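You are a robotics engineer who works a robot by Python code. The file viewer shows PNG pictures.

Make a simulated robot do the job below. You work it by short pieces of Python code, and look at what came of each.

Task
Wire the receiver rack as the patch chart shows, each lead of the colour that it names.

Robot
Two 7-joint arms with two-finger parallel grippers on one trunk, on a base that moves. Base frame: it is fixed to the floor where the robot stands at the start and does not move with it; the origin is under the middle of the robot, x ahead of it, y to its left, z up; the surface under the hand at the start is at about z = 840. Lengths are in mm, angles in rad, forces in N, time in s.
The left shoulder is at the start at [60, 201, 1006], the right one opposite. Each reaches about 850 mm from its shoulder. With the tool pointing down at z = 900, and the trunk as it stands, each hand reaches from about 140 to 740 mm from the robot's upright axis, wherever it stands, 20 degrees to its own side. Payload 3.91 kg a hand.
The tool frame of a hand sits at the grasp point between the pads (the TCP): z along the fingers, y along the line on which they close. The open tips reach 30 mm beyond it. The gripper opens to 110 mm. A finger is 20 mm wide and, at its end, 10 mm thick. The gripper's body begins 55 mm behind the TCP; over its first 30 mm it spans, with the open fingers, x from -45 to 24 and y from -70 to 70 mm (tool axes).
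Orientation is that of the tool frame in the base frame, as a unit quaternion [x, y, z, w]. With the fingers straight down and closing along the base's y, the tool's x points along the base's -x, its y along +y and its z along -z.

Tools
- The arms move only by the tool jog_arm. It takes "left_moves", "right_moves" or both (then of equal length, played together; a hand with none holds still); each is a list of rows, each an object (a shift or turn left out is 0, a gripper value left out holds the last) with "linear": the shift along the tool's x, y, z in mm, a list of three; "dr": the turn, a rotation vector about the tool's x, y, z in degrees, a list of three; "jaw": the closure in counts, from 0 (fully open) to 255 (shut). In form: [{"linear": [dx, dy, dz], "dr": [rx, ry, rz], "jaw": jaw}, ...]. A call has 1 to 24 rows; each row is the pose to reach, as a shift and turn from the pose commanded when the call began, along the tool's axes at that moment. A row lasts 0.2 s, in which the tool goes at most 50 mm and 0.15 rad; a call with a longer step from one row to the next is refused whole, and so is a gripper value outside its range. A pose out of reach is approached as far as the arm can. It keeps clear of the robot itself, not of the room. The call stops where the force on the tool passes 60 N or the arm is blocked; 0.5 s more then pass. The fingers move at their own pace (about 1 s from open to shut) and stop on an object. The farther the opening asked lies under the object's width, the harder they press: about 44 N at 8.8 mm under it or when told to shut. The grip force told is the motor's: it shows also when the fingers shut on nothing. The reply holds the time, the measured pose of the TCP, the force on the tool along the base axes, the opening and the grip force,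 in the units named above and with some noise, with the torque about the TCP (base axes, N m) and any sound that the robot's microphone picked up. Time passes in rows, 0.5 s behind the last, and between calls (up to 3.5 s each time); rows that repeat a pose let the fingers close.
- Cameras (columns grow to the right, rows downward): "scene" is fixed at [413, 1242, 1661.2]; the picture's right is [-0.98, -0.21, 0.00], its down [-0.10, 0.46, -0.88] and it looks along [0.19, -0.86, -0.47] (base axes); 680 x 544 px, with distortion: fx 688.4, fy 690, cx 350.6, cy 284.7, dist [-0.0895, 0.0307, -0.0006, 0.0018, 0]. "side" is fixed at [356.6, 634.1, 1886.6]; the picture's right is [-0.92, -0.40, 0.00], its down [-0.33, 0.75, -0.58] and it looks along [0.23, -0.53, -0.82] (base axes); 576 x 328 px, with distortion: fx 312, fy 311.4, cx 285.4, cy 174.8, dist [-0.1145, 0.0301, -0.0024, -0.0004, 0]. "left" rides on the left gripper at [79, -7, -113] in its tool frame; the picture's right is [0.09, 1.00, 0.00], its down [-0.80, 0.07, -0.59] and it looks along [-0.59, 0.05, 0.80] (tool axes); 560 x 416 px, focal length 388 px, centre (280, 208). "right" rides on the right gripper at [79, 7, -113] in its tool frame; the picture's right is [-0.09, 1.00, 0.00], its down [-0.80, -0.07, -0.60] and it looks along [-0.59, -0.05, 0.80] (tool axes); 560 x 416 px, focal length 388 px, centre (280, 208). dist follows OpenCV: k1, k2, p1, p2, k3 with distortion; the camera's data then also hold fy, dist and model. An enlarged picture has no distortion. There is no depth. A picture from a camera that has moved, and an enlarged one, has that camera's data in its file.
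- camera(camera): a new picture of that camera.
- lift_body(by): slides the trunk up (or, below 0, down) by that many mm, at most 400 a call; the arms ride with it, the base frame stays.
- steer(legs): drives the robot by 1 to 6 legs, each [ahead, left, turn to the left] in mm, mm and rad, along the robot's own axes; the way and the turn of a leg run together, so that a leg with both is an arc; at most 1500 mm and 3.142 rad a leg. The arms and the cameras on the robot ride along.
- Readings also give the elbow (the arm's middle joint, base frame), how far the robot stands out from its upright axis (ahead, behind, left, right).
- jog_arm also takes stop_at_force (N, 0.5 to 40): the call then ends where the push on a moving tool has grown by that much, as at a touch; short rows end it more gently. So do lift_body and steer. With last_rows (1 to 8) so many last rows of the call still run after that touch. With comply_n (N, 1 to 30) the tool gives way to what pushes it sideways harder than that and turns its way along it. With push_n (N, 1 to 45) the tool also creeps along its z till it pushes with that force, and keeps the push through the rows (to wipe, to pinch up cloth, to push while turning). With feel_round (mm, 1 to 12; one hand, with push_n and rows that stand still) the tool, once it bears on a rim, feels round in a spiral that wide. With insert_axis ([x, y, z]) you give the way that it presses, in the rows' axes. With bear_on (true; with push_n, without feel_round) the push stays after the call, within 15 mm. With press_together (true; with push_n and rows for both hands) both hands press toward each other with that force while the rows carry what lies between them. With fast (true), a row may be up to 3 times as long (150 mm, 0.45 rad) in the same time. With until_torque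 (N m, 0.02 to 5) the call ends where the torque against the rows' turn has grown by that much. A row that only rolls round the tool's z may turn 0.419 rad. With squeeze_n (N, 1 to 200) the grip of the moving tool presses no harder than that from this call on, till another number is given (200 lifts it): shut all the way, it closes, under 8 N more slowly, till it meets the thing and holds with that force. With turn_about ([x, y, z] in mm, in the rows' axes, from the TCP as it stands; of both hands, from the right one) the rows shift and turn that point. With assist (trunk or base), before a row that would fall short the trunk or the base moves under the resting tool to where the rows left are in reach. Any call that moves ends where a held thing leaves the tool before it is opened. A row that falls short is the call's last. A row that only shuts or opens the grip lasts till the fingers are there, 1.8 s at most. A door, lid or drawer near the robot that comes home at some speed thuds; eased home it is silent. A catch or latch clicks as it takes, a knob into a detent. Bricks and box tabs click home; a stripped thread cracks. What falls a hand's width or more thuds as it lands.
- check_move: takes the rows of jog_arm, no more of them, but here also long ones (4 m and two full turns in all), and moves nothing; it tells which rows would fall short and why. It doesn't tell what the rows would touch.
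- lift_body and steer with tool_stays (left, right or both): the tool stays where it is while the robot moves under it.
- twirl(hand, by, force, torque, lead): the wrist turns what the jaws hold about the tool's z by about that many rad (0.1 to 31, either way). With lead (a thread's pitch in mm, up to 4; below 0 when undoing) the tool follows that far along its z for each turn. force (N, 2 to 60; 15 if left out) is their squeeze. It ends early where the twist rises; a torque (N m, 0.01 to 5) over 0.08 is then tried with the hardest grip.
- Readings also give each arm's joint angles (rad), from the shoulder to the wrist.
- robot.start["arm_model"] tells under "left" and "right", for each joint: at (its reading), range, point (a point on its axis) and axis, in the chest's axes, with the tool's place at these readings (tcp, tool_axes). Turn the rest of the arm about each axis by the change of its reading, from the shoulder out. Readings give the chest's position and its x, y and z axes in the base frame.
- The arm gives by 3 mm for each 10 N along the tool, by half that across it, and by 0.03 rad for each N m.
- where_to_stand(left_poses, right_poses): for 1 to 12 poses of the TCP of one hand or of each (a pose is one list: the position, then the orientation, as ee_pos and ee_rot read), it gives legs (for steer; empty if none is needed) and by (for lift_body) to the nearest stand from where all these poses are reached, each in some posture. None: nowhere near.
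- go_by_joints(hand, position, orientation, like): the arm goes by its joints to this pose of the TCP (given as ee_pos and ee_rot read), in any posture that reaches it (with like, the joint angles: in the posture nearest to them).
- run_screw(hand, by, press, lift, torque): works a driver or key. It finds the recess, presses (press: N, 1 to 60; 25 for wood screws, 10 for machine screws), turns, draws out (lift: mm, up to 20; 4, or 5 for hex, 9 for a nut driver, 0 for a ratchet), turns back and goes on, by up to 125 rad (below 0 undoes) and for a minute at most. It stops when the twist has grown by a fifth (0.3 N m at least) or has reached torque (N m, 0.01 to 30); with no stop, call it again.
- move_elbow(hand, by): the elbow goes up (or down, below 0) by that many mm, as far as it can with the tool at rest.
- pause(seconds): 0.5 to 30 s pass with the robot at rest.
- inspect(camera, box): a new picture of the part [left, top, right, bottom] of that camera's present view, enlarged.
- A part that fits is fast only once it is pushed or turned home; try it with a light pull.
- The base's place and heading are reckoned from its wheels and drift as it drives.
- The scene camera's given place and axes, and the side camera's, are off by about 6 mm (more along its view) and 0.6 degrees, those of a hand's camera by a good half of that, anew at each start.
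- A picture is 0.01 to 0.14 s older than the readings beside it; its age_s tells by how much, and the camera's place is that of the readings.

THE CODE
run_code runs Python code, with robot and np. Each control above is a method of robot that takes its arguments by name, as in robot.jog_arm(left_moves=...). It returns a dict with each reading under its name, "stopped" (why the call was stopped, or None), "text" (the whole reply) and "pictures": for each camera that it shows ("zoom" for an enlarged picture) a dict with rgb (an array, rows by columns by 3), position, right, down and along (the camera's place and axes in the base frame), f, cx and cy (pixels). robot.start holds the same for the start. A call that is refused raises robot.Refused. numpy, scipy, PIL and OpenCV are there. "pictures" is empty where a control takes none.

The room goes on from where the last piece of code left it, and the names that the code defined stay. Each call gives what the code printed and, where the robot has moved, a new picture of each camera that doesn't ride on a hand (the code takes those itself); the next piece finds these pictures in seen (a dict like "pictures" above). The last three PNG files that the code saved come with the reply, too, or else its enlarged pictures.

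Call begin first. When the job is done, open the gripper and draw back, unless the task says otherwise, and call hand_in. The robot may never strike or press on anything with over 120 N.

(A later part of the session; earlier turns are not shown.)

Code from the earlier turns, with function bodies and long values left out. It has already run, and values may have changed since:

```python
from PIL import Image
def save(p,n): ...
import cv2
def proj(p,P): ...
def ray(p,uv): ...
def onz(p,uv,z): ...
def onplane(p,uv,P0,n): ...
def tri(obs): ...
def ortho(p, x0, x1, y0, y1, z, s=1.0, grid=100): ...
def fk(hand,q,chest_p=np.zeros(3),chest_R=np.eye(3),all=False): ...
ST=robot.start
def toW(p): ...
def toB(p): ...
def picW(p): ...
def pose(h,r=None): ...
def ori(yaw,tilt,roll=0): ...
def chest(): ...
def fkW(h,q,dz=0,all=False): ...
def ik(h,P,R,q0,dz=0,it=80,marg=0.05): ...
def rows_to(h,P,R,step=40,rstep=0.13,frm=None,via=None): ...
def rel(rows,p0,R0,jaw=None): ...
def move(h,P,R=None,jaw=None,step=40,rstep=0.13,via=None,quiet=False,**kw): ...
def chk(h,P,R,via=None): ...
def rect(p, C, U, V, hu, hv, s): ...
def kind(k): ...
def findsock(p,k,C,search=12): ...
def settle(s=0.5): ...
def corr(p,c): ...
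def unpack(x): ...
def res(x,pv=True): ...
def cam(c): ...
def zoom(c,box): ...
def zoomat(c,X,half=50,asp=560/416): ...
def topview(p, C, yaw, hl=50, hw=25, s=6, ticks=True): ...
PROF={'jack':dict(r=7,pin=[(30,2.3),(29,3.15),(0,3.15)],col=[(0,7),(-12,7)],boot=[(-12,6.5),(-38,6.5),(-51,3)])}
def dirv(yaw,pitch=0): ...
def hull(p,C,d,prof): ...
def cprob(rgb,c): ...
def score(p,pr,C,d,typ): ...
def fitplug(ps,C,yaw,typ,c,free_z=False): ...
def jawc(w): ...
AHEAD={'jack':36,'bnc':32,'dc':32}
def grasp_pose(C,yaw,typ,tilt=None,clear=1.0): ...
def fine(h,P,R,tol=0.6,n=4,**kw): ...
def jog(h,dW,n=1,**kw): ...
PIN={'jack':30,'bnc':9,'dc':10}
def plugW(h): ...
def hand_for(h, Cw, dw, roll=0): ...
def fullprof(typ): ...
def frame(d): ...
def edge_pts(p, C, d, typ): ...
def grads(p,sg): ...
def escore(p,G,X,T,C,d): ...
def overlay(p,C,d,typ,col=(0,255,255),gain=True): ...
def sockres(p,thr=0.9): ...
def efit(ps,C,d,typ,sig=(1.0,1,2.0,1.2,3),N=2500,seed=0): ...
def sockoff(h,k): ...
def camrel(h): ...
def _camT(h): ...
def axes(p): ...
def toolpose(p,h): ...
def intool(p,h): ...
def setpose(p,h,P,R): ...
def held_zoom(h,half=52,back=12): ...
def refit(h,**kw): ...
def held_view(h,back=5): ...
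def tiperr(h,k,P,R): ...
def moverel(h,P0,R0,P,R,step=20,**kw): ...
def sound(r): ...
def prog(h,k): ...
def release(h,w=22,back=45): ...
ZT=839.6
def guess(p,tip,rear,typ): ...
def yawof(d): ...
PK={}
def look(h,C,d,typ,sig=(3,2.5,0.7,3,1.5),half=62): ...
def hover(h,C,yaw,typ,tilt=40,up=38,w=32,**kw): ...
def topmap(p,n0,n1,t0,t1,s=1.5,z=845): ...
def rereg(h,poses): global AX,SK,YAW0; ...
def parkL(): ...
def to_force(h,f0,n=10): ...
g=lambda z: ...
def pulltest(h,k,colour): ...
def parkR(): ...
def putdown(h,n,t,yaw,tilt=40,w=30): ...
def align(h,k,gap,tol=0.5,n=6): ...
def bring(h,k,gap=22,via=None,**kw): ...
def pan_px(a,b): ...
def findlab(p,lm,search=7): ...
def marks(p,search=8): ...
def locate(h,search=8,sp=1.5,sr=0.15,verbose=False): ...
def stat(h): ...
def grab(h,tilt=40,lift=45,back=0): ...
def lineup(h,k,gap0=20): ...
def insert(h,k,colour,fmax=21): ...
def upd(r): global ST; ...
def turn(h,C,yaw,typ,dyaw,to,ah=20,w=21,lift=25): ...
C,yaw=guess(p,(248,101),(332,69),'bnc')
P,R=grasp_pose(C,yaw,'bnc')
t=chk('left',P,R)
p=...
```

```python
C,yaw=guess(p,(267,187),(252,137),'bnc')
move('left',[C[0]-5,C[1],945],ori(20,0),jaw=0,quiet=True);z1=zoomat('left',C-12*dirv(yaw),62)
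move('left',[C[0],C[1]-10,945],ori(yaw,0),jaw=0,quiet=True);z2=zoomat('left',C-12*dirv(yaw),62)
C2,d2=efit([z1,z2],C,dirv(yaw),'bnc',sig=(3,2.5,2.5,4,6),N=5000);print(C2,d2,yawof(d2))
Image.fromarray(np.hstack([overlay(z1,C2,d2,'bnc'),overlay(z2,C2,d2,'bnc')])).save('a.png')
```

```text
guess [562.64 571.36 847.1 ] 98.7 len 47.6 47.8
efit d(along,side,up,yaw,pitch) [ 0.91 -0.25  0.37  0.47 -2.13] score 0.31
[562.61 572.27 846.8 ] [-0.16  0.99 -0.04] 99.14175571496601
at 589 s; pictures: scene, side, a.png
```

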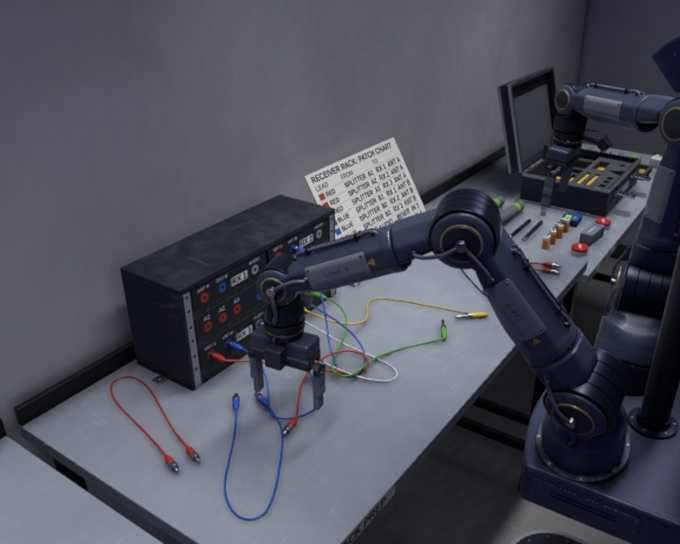

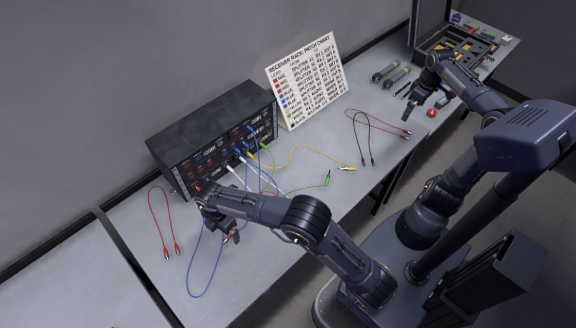

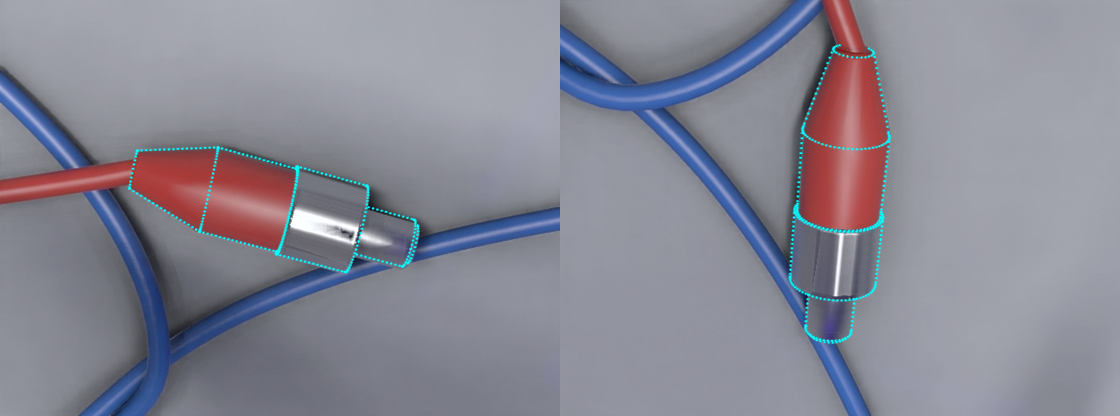

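```python
yaw=yawof(d2);P,R=grasp_pose(C2,yaw,'bnc');t=chk('left',P,R);print(t)
if t.startswith('every'):
    im=hover('left',C2,yaw,'bnc',w=21);PK['left']['C']=PK['left']['C']+1.5*dirv(yaw+90)
    if grab('left',lift=30):Image.fromarray(np.vstack([im,np.hstack([cam('left')['rgb'],held_view('left')])])).save('a.png')
```

```text
every row is in reach
efit d(along,side,up,yaw,pitch) [ 0.58  0.23  0.09  0.16 -0.07] score 0.36
plug [562.24 572.8  846.87] 99.3
touch [-0.42 -0.21  1.42]
left [564.27 541.4  898.5 ] F [ 0.   -1.08  0.2 ] w 12.5 elbow [ 341.  358. 1245.]
at 599 s; pictures: scene, side, a.png
```

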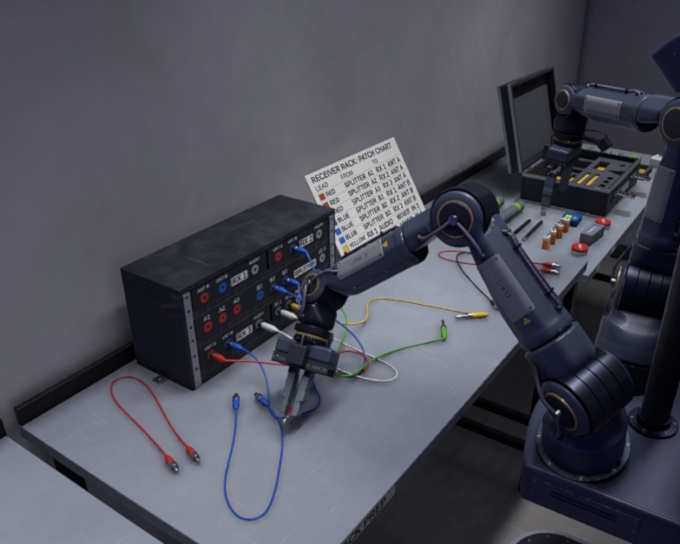

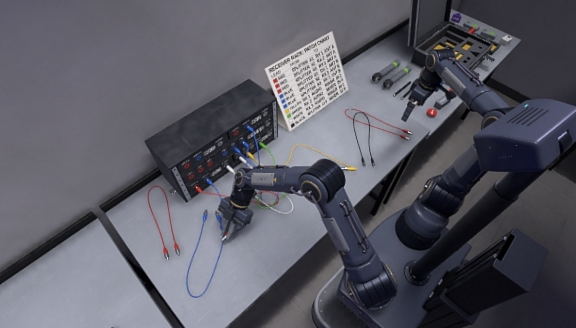

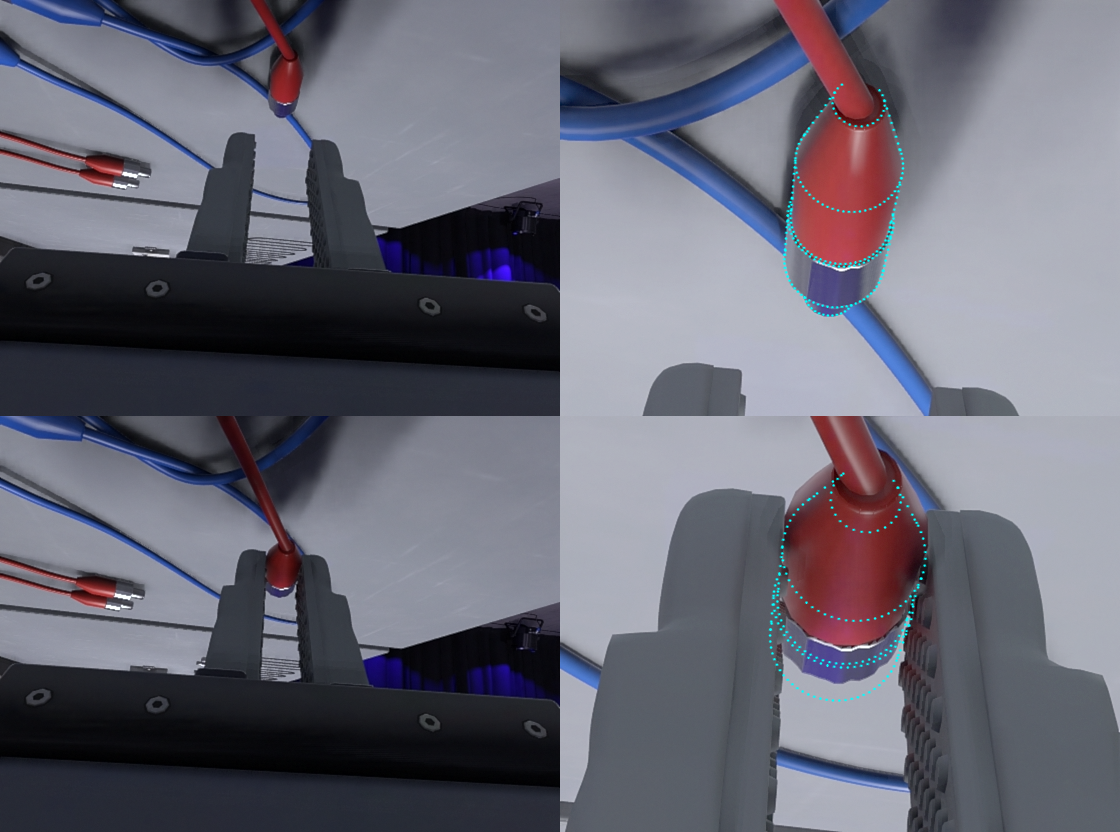

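```python
jog('left',[0,0,120],n=6,stop_at_force=4);move('left',[610,470,1030],ori(20,40),step=20,rstep=0.1,quiet=True);stat('left')
bring('left','A3',gap=55);lineup('left','A3');stat('left')
```

```text
left [ 610.19  469.14 1029.3 ] F [ 0.82 -0.42 -0.3 ] w 12.4 elbow [ 202.  451. 1324.]
efit d(along,side,up,yaw,pitch) [-0.33  0.2  -2.17  0.76 -0.1 ] score 0.29
locate ['A1', 'B1', 'lA1', 'lB1', 'lB2', 'lR3A', 'lR3B', 'lR3U', 'lIN1', 'lRX3'] shift [-0.22 -0.39  0.36] [-0.01  0.03  0.03] rms 0.04
  tip [-4.33  0.26  0.31  0.05 -0.39] sockets 11 tries 2
left [748.15 434.39 985.3 ] F [0.2 0.3 0.4] w 12.4 elbow [ 321.  476. 1246.]
at 611 s; pictures: scene, side, a.png
```

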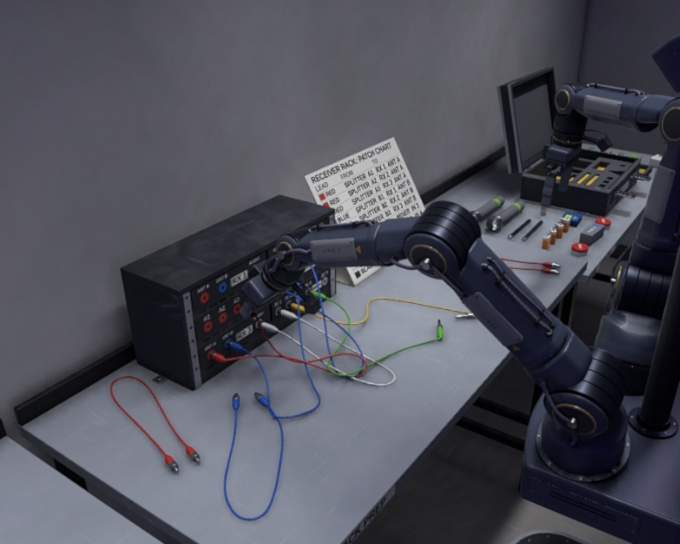

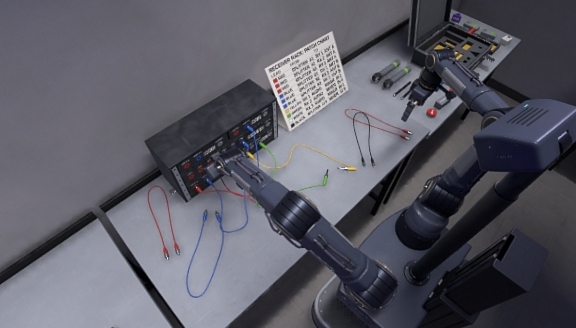

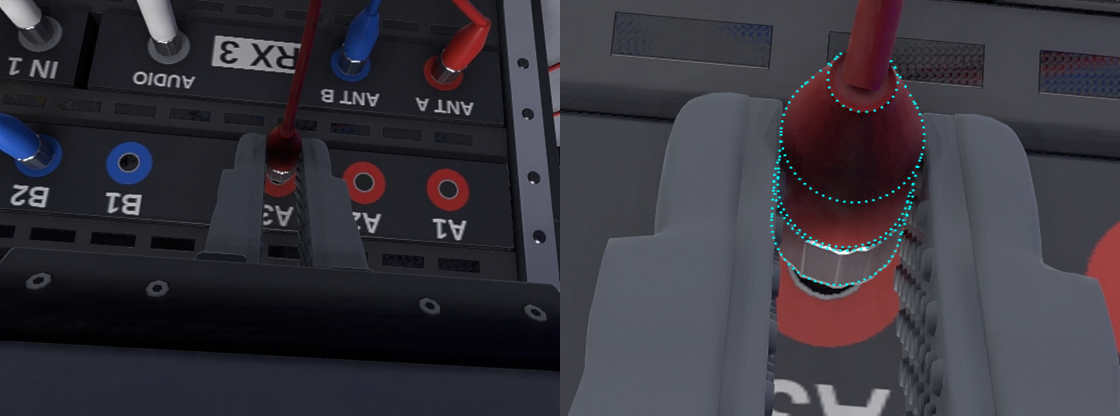

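```python
def parkL():
    c=chest()[0];return move('left',[c[0]+130,c[1]+560,1100],ori(60,0),quiet=True)
def parkR():
    c=chest()[0];return move('right',[c[0]+330,c[1]-380,1120],ori(0,5),quiet=True)
if insert('left','A3','red'):
    release('left',w=24);move('left',[560,520,1110],ori(10,20),quiet=True);parkL()
    move('right',[430,-100,960],ori(110,5),jaw=0,quiet=True);p=cam('right');stat('right');print(ST['right_joint angles'])
    z=zoomat('right',[415,-80,846],70);Image.fromarray(np.hstack([p['rgb'],z['rgb']])).save('a.png')
```

```text
depth [ 2.66  0.15 -0.11 -0.04 -0.24] 12 F [-3.6 -0.7  0.2] M [-0.02  0.02  0.  ] []
  depth [10.43  0.1  -0.24  0.02 -0.69] 10 F [-5.82  1.32  0.  ] M [-0.06  0.06  0.01] ['heard: snap']
  depth [10.42  0.09 -0.16  0.06  0.21] 10 F [ 5.91 -0.2  -0.9 ] M [-0.   -0.17  0.03] []
left [ 732.38  434.71 1020.5 ] F [-0.24 -0.21  0.  ] w 24.4 elbow [ 300.  475. 1265.]
left at [ 171.75  744.12 1102.8 ] err [2.11 1.69 2.8 ] rot err 0.48 F [ 0.74  0.3  -0.3 ] w 24.4
right [ 430.52 -101.63  960.2 ] F [ 0.46  0.19 -0.5 ] w 109.5 elbow [ 164. -238. 1256.]
[-2.051, -0.414, -1.929, 1.885, -0.686, 1.253, -1.538]
at 631 s; pictures: scene, side, a.png
```

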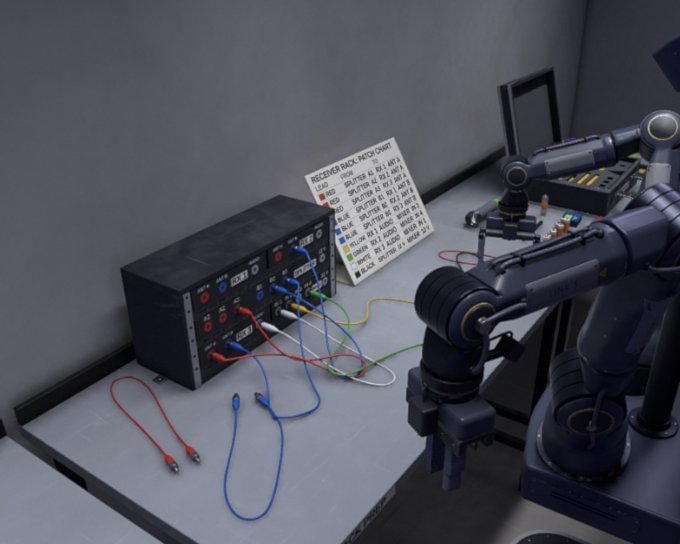

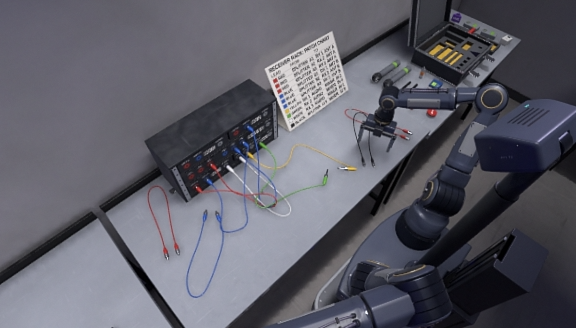

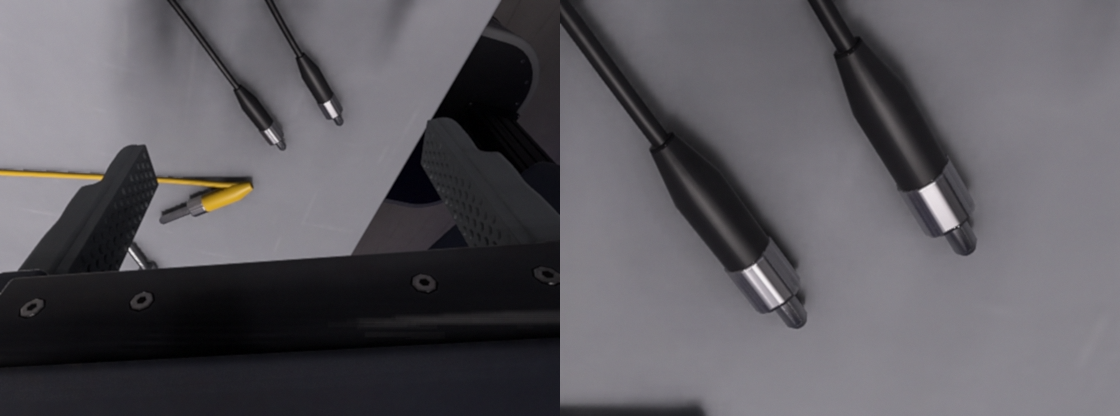

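```python
a=onz(z,(236,321),845.6);b=onz(z,(103,143),845.6);yaw=yawof(a-b);print(a,b,yaw,np.linalg.norm(a-b))
M=(a+b)/2;move('right',[M[0]+15,M[1]+15,925],ori(yaw-90,0),quiet=True);z1=zoomat('right',M,58)
Image.fromarray(np.vstack([topview(z1,M,yaw,35,12,14),topview(z,M,yaw,35,12,14)])).save('a.png');zk=z
```

```text
[416.61 -51.51 845.6 ] [452.63 -84.71 845.6 ] 137.3281625601805 48.982559645791234
at 634 s; pictures: scene, side, a.png
```

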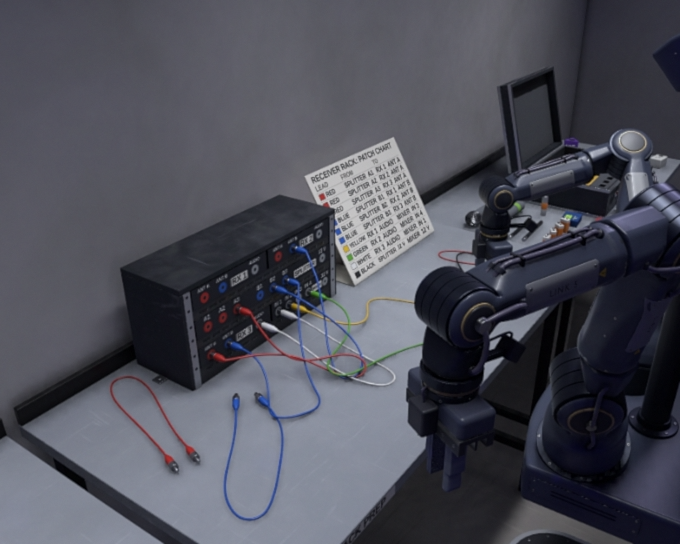

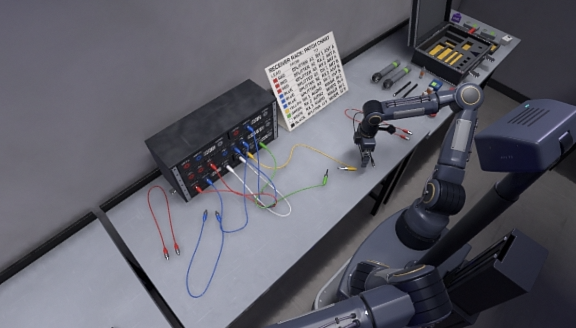

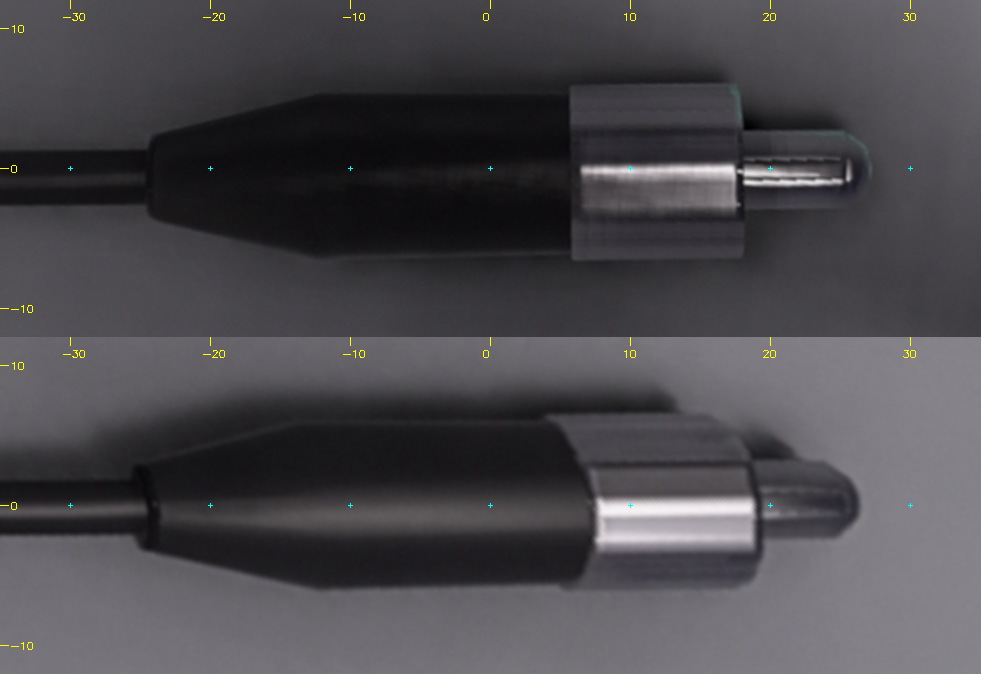

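```python
PROF['dc']=dict(r=6,pin=[(9.5,1.4),(7.8,2.75),(0,2.75)],col=[(0,6),(-12,6)],boot=[(-12,5.6),(-30.3,5.6),(-42.2,2.9)]);PIN['dc']=9.5;AHEAD['dc']=33
jog('right',[0,0,120],n=4);parkR();print(ST['right_joint angles'])
move('left',[400,700,1080],ori(0,5),quiet=True);move('left',[610,620,990],ori(-45,3),jaw=0,quiet=True);p=cam('left');save(p,'a.png');stat('left')
```

```text
[-1.201, -0.429, -0.96, 1.662, -0.71, 1.703, 0.168]
left at [ 398.26  697.37 1079.1 ] err [-1.74 -2.63 -0.9 ] rot err 0.11 F [-0.3  0.2  0.4] w 24.4
left [610.19 622.62 989.7 ] F [ 0.87  0.24 -0.3 ] w 109.6 elbow [ 315.  514. 1233.]
at 642 s; pictures: scene, side, a.png
```

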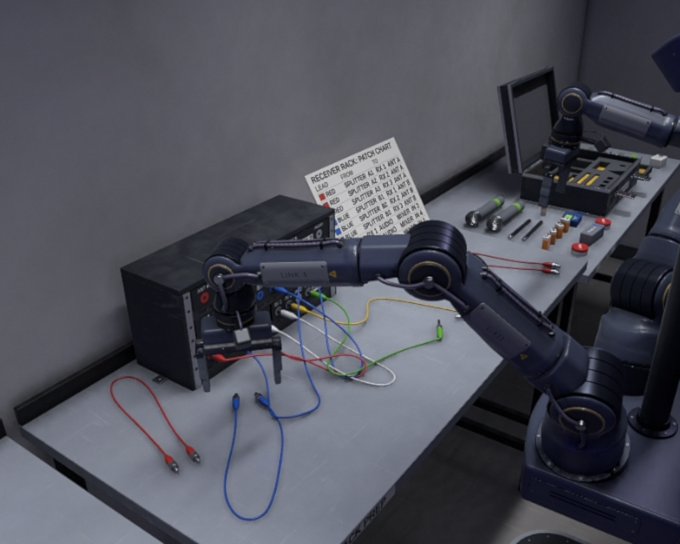

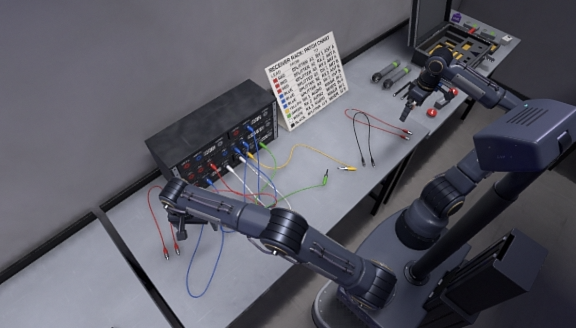

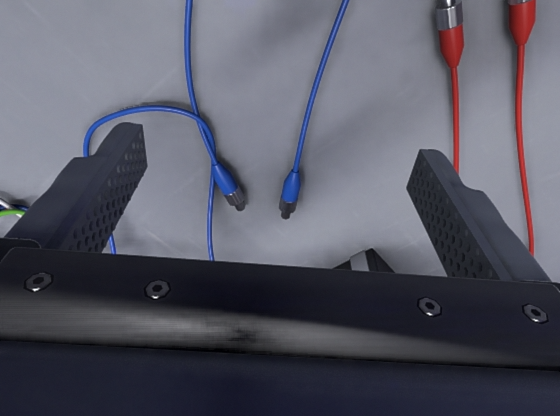

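```python
def pinch(h,X,yc,w=18):
    R=ori(yc,0);move(h,[X[0],X[1],ZT+30+45],R,jaw=jawc(w),quiet=True);move(h,[X[0],X[1],ZT+30+10],R,quiet=True,step=20);r=jog(h,[0,0,-15],n=12,stop_at_force=2.5)
    jog(h,[0,0,0.6]);jog(h,[0,0,0],jaw=255,hold=1,squeeze_n=15);stat(h);return 1.5<ST[h+'_grip_width']<5.5
def unpinch(h,w=26):
    jog(h,[0,0,-6],n=6,stop_at_force=2.5);jog(h,[0,0,1]);jog(h,[0,0,0],jaw=jawc(w),hold=2,squeeze_n=200);jog(h,[0,0,80],n=5)
B1a=guess(p,(285,218),(296,170),'bnc');B1b=guess(p,(242,209),(217,164),'bnc')
X1=onz(p,(190,80),842);X2=onz(p,(188,30),842);yc=yawof(X1-X2);Xg=(X1+X2)/2;print(Xg,yc)
if pinch('left',Xg,yc):
    jog('left',[0,0,3]);jog('left',-60*dirv(yc),n=6,stop_at_force=4);jog('left',[-50,45,0],n=6,stop_at_force=4);stat('left')
save(zoom('scene',[170,330,380,530]),'a.png')
```

```text
guess [705.38 549.34 847.1 ] -48.9 len 49.6 47.8
guess [673.06 522.73 847.1 ] -19.3 len 47.3 47.8
[570.03 577.28 842.  ] -45.72433899748179
left [572.55 575.38 871.3 ] F [-0.19 -0.07  0.3 ] w 3.7 elbow [ 314.  508. 1240.]
left [480.79 664.49 873.3 ] F [ 0.45 -0.04  0.5 ] w 3.7 elbow [ 259.  543. 1260.]
at 655 s; pictures: scene, side, a.png
```

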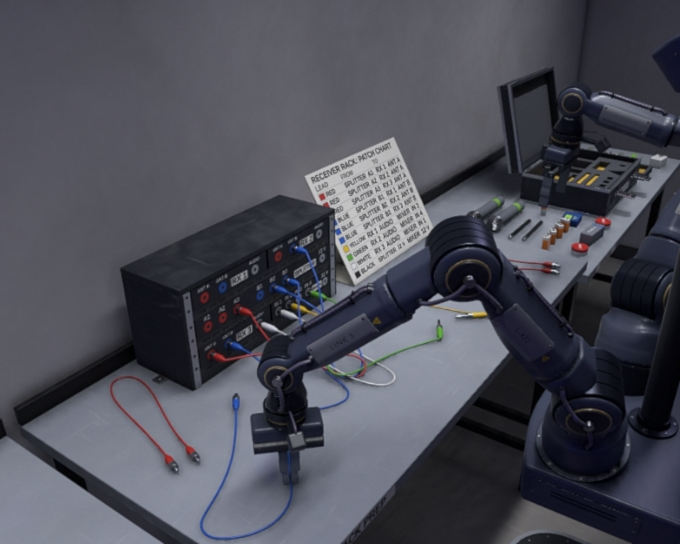

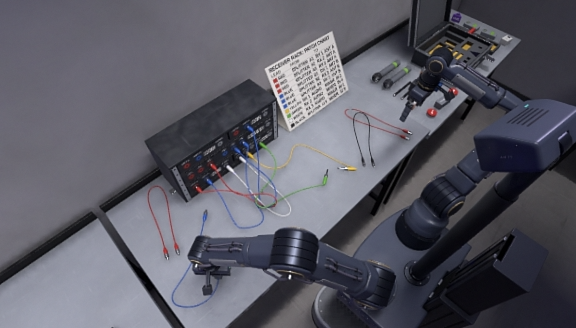

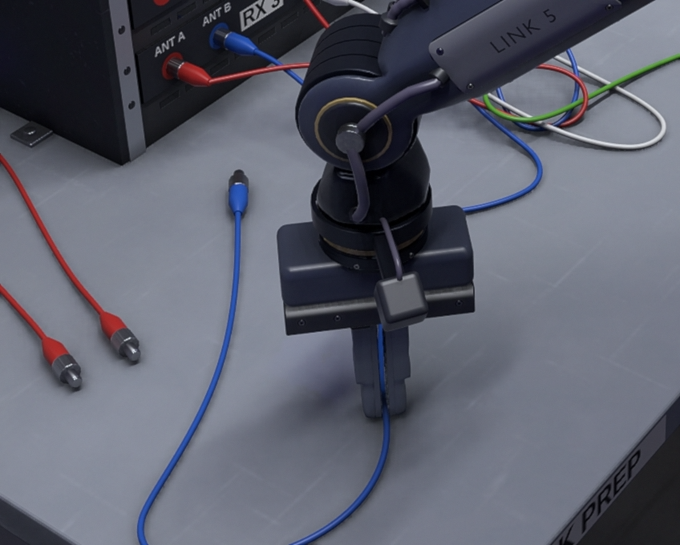

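```python
unpinch('left');move('left',[580,640,1000],ori(-45,3),jaw=0,quiet=True);p=cam('left');save(p,'a.png')
```

```text
left at [ 577.99  640.67 1003.2 ] err [-2.01  0.67  3.2 ] rot err 0.27 F [ 1.02 -0.13 -0.1 ] w 109.8
at 662 s; pictures: scene, side, a.png
```

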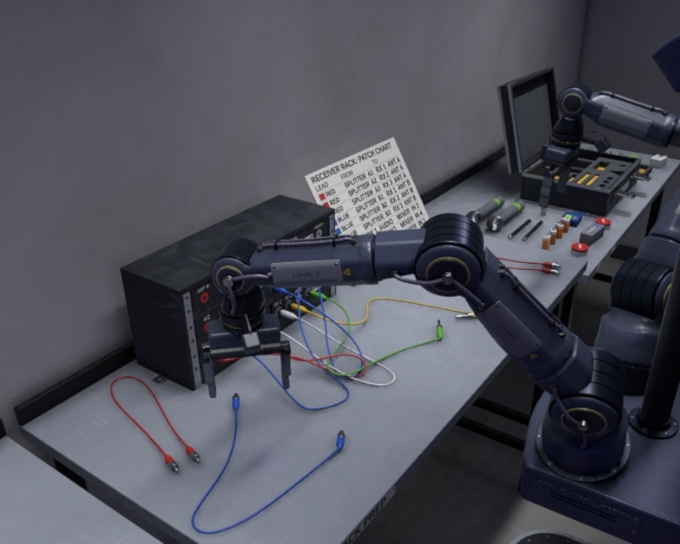

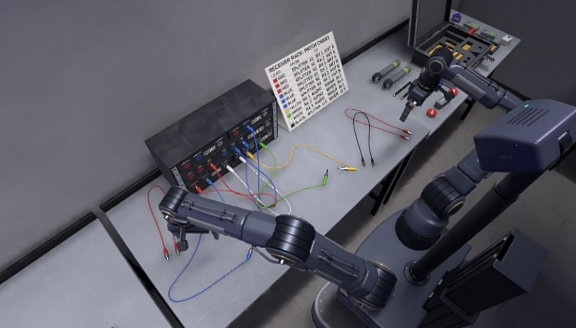

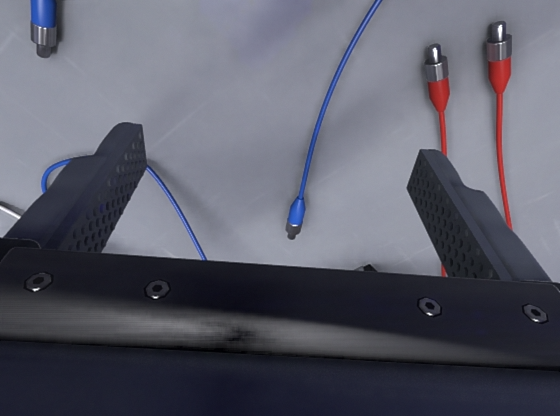

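```python
C,yaw=guess(p,(290,239),(301,197),'bnc');P,R=grasp_pose(C,yaw,'bnc');t=chk('left',P,R);print(t)
if t.startswith('every'):
    im=hover('left',C,yaw,'bnc',w=26);Image.fromarray(im).save('b.png')
    if np.linalg.norm(PK['left']['C']-C)<5 and grab('left',back=30,lift=170):
        move('left',[660,380,1035],ori(-10,40),step=20,quiet=True);bring('left','B1',gap=50);lineup('left','B1');stat('left')
```

```text
guess [705.76 548.29 847.1 ] -49.2 len 50.3 47.8
every row is in reach
left at [681.11 579.77 904.8 ] err [ 1.49  1.15 -3.21] rot err 0.53 F [-0.45  0.04  0.3 ] w 25.7
efit d(along,side,up,yaw,pitch) [-1.4   0.83 -0.03  1.14 -0.68] score 0.35
plug [705.74 550.13 846.86] -48.1
touch [ 0.62 -2.69  0.44]
left [ 664.47  592.67 1046.7 ] F [-0.07 -0.35  0.5 ] w 12.2 elbow [ 292.  567. 1218.]
efit d(along,side,up,yaw,pitch) [-0.    0.24 -2.85  0.05  0.96] score 0.28
locate ['A2', 'IN3', 'lA2', 'lA3', 'lB1', 'lB2', 'lB3', 'lIN3', 'lRX3'] shift [ 0.3   1.37 -0.78] [-0.    0.09  0.15] rms 0.05
  tip [-4.62  0.02  0.32  0.    0.36] sockets 9 tries 3
left [746.84 362.36 985.9 ] F [ 0.85  0.56 -0.5 ] w 12.2 elbow [ 324.  384. 1258.]
at 684 s; pictures: scene, side, b.png, a.png
```

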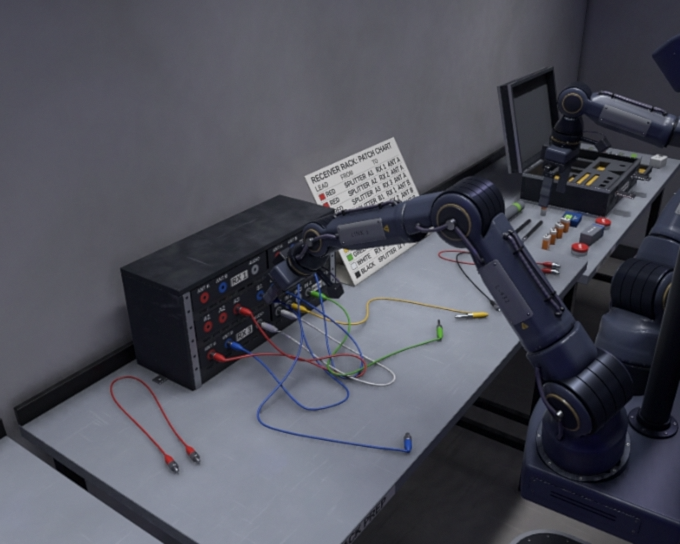

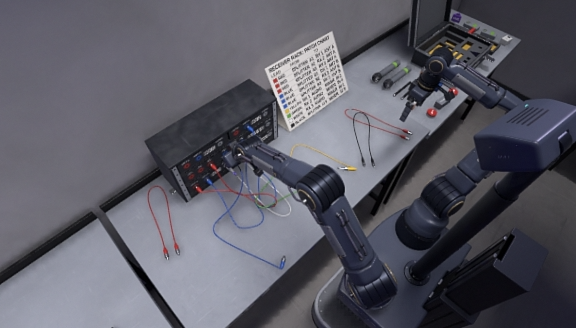

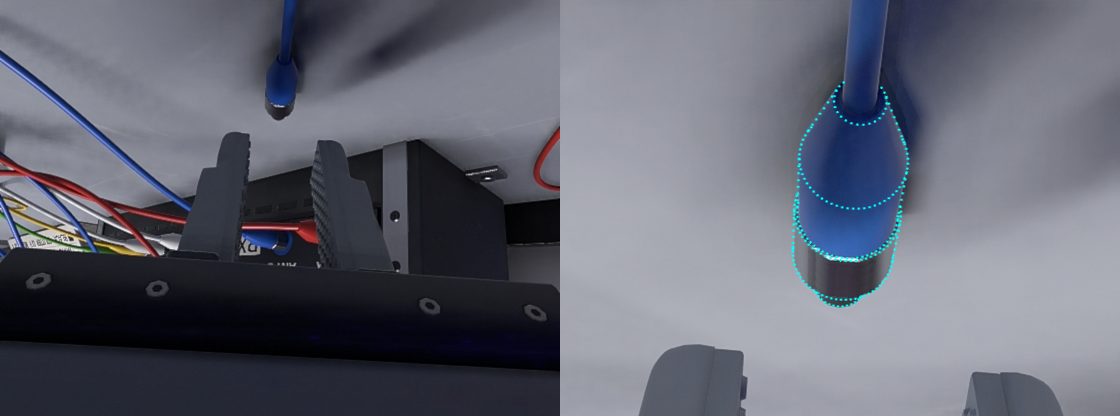

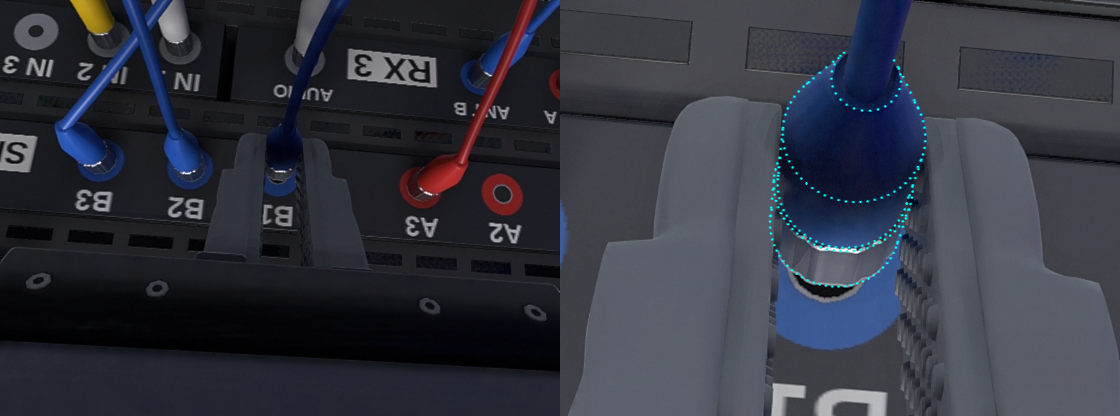

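```python
if insert('left','B1','blue'):
    release('left',w=22);move('left',[600,420,1080],ori(-10,25),quiet=True)
    sc=cam('scene');X=onz(sc,(408,442),847);print(X)
    move('left',[X[0],X[1]+10,965],ori(-60,0),jaw=0,quiet=True);p=cam('left');save(p,'a.png')
```

```text
depth [ 2.3   0.23 -0.21  0.12  0.07] 8 F [-2.27  0.27 -0.7 ] M [0.01 0.09 0.01] []
  depth [10.82  0.24 -0.34  0.16 -0.56] 6 F [-6.86  2.84  0.6 ] M [0.05 0.06 0.03] ['heard: snap']
  depth [10.84  0.22 -0.27 -0.23  0.12] 6 F [ 2.61  1.81 -1.8 ] M [0.   0.04 0.07] []
left [ 731.98  362.83 1019.8 ] F [ 0.58 -0.09  0.4 ] w 22.0 elbow [ 303.  388. 1275.]
[367.02 468.98 847.  ]
left at [368.11 481.56 967.4 ] err [1.08 2.58 2.4 ] rot err 0.55 F [-0.21  0.78 -0.7 ] w 109.9
at 699 s; pictures: scene, side, a.png
```

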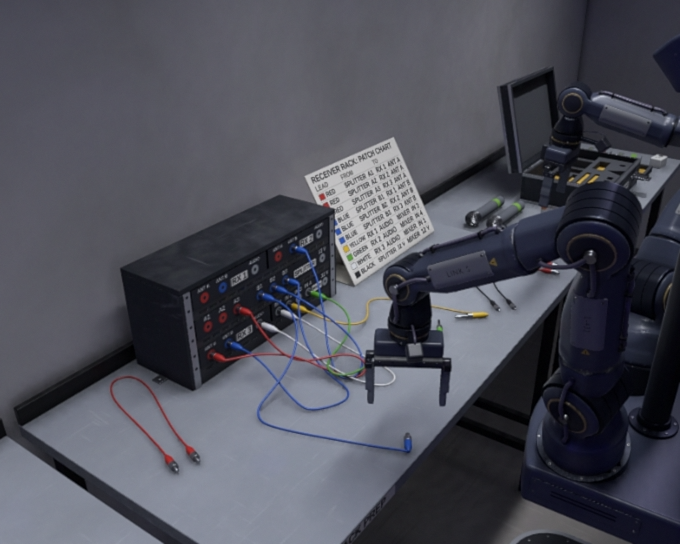

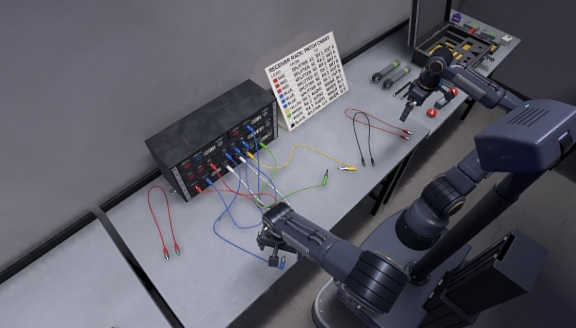

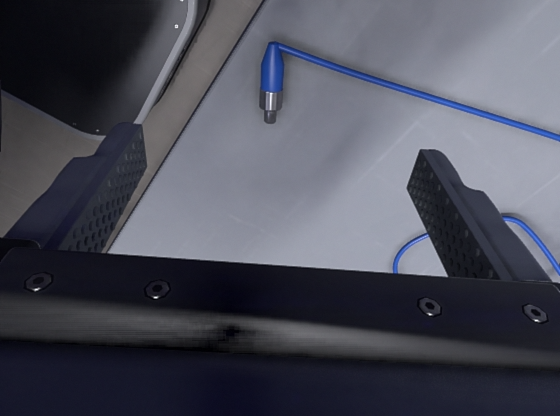

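```python
C,yaw=guess(p,(269,123),(274,43),'bnc')
im=turn('left',C,yaw,'bnc',70-yaw,(500,680),ah=24,w=24,lift=130);Image.fromarray(im).save('b.png')
jog('left',[0,0,60],n=3);parkL()
```

```text
guess [368.53 465.63 847.1 ] -59.0 len 48.4 47.8
efit d(along,side,up,yaw,pitch) [ 0.25  2.17 -0.38  0.78 -0.12] score 0.24
plug [370.73 466.66 846.69] -58.2
touch [-0.17 -1.8   1.11]
left [ 366.4   474.83 1001.1 ] F [-0.35 -0.47 -0.3 ] w 12.8 elbow [  79.  503. 1326.]
left [500.09 678.65 871.4 ] F [ 0.13 -0.06 -0.1 ] w 12.8 elbow [ 298.  510. 1248.]
left at [ 168.57  740.79 1096.6 ] err [-1.16  0.69 -3.4 ] rot err 0.35 F [ 0.5  -0.44 -0.5 ] w 25.7
at 728 s; pictures: scene, side, b.png
```

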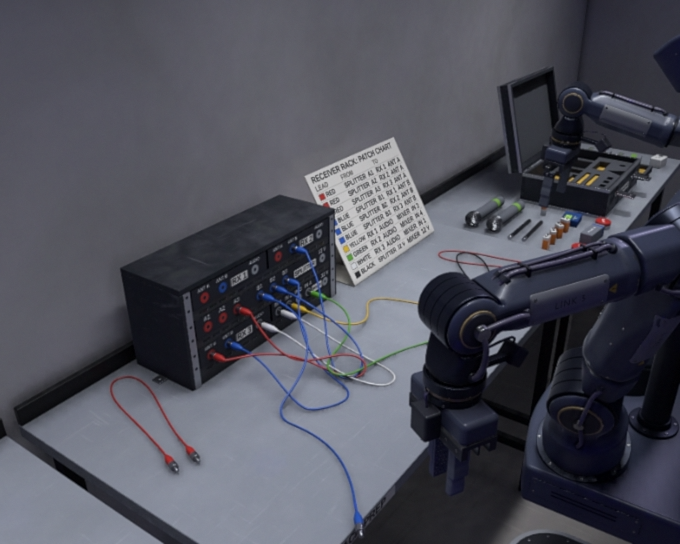

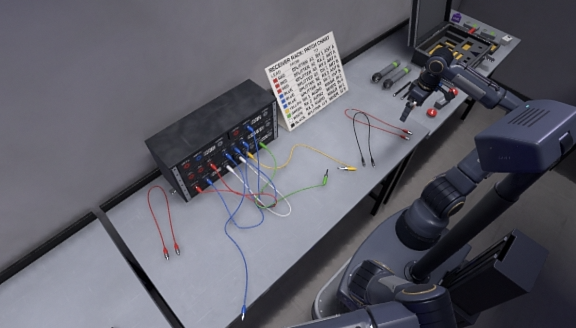

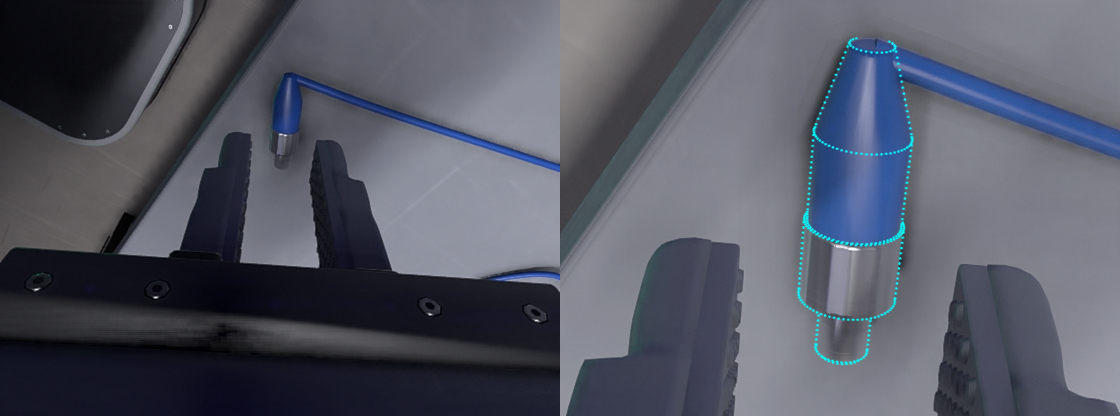

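```python
za=zoom('scene',[300,450,410,544]);zb2=zoom('side',[205,260,295,328])
Image.fromarray(np.hstack([za['rgb'][:, :],np.pad(zb2['rgb'],((0,za['rgb'].shape[0]-zb2['rgb'].shape[0]),(0,0),(0,0)))])).save('a.png')
```

```text
at 732 s; pictures: a.png
```

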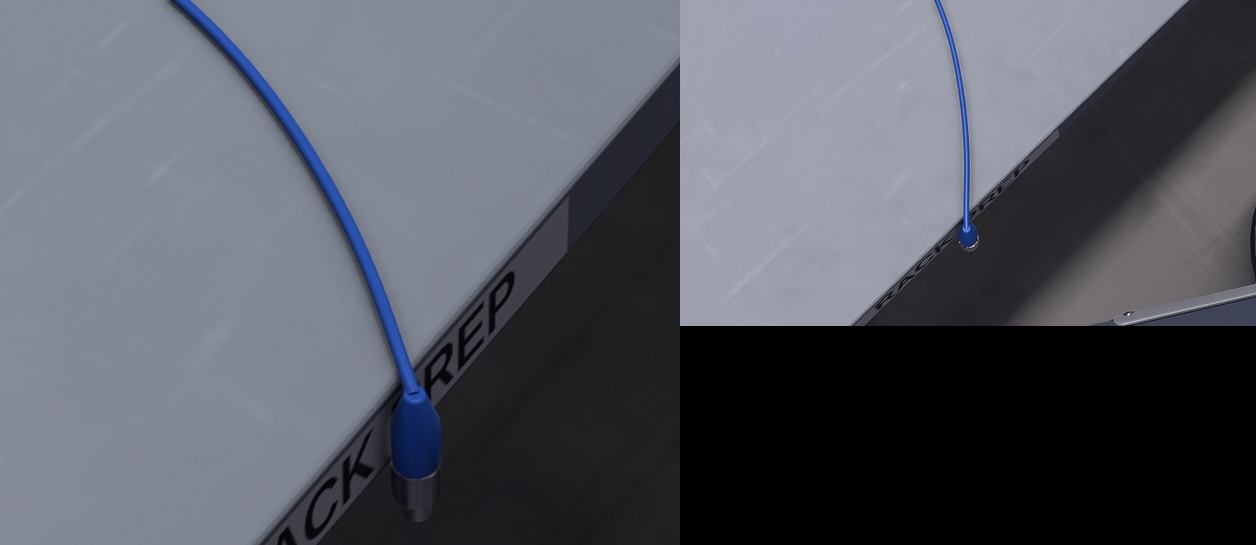

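```python
X1=onz(za,(392,335),842);X2=onz(za,(355,243),842);print(X1,X2);yc=yawof(X2-X1);print(yc)
move('left',[X1[0]+15,X1[1]-10,960],ori(yc,0),jaw=jawc(30),quiet=True);p=cam('left');im=p['rgb'].copy()
for u in proj(p,[X1,X2]):cv2.circle(im,(int(u[0]),int(u[1])),3,(0,255,255),1)
Image.fromarray(im).save('a.png')
```

```text
[347.52 640.2  842.  ] [375.42 617.1  842.  ]
-39.6281501498303
at 736 s; pictures: scene, side, a.png
```

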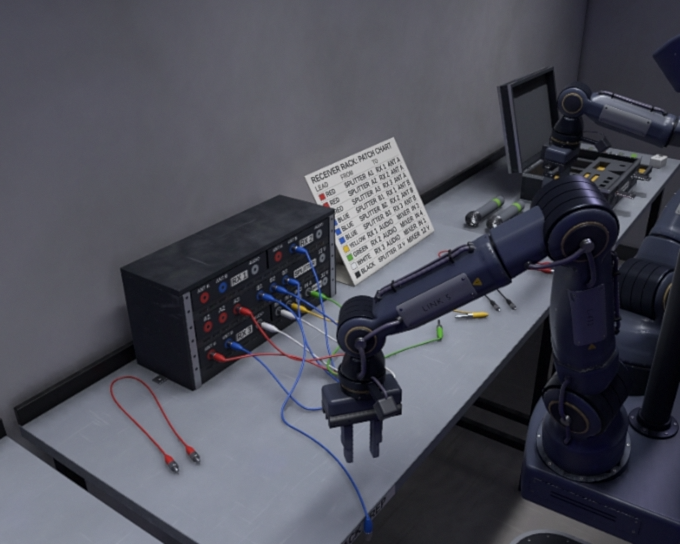

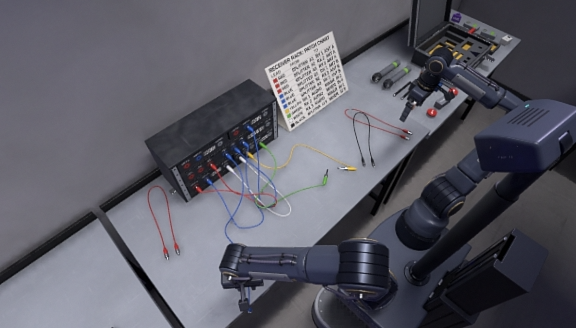

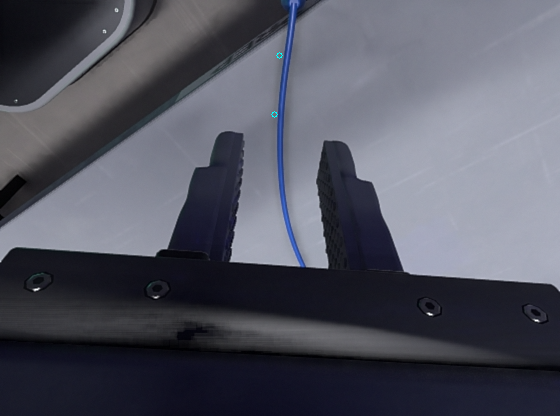

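```python
Xa=onz(p,(283,80),842);Xb=onz(p,(281,125),842);yc=yawof(Xb-Xa);Xg=onz(p,(283,90),842);print(Xg,yc)
if pinch('left',Xg,yc,w=26):
    jog('left',[0,0,95],n=6,stop_at_force=4);move('left',[440,520,975],ori(0,0),step=20,quiet=True)
sc=cam('scene');Image.fromarray(ortho(sc,320,820,-150,700,843,1.3,50)).save('a.png')
```

```text
[365.31 630.5  842.  ] -36.17834070011385
left [366.31 629.89 870.9 ] F [ 0.19  0.07 -0.4 ] w 3.6 elbow [ 211.  493. 1309.]
at 750 s; pictures: scene, side, a.png
```

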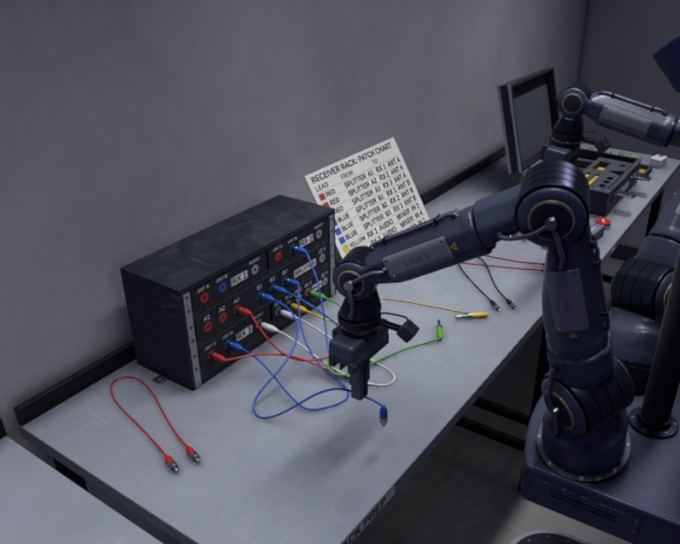

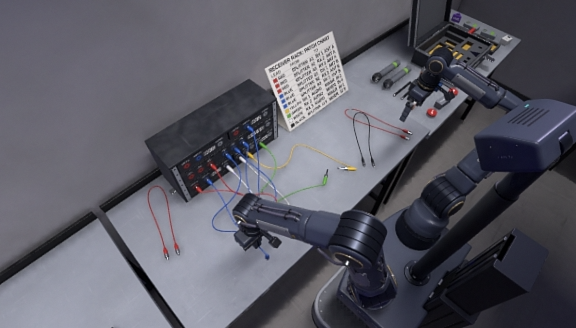

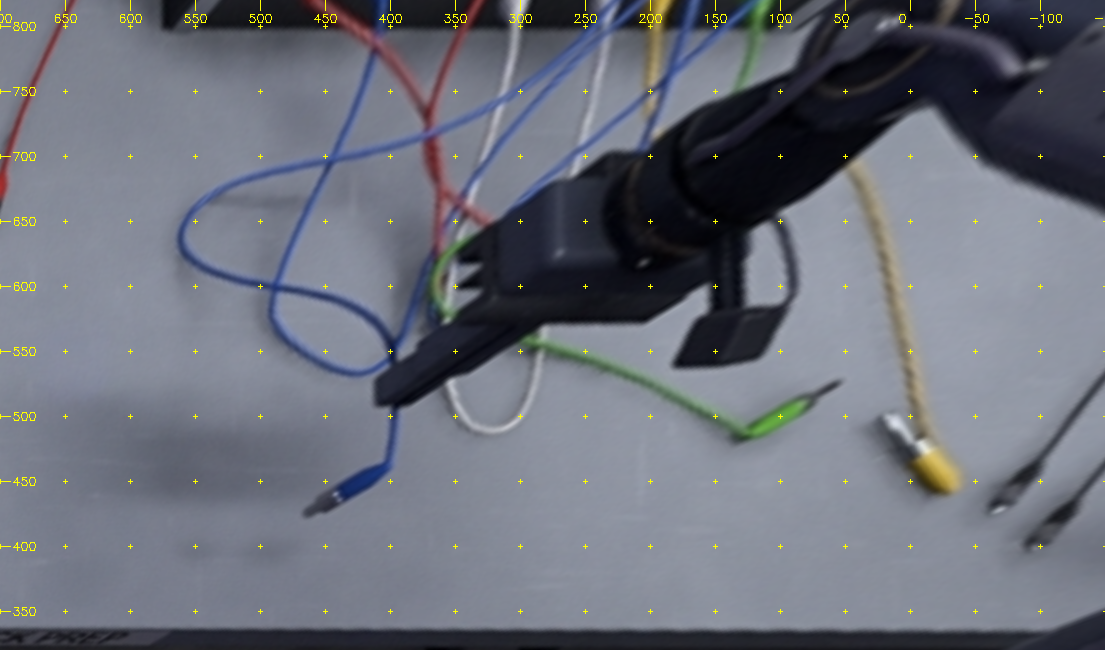

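```python
R=ori(62,0);move('left',[455,275,960],R,step=15,rstep=0.06,quiet=True);settle(3)
move('left',[455,275,925],R,step=5,quiet=True);settle(1)
P0,_=pose('left');rows=[(P0+np.array([8*np.sin(a),50*np.sin(a),-47*(1-np.cos(a))]),R) for a in np.linspace(0.15,np.pi/2,12)]
upd(robot.jog_arm(left_moves=rel(rows,P0,pose('left')[1]),stop_at_force=4));stat('left')
za=zoom('scene',[340,320,490,440]);save(za,'a.png')
```

```text
left [460.77 325.08 877.7 ] F [-0.15 -0.71  0.1 ] w 3.6 elbow [ 244.  330. 1310.]
at 769 s; pictures: scene, side, a.png
```

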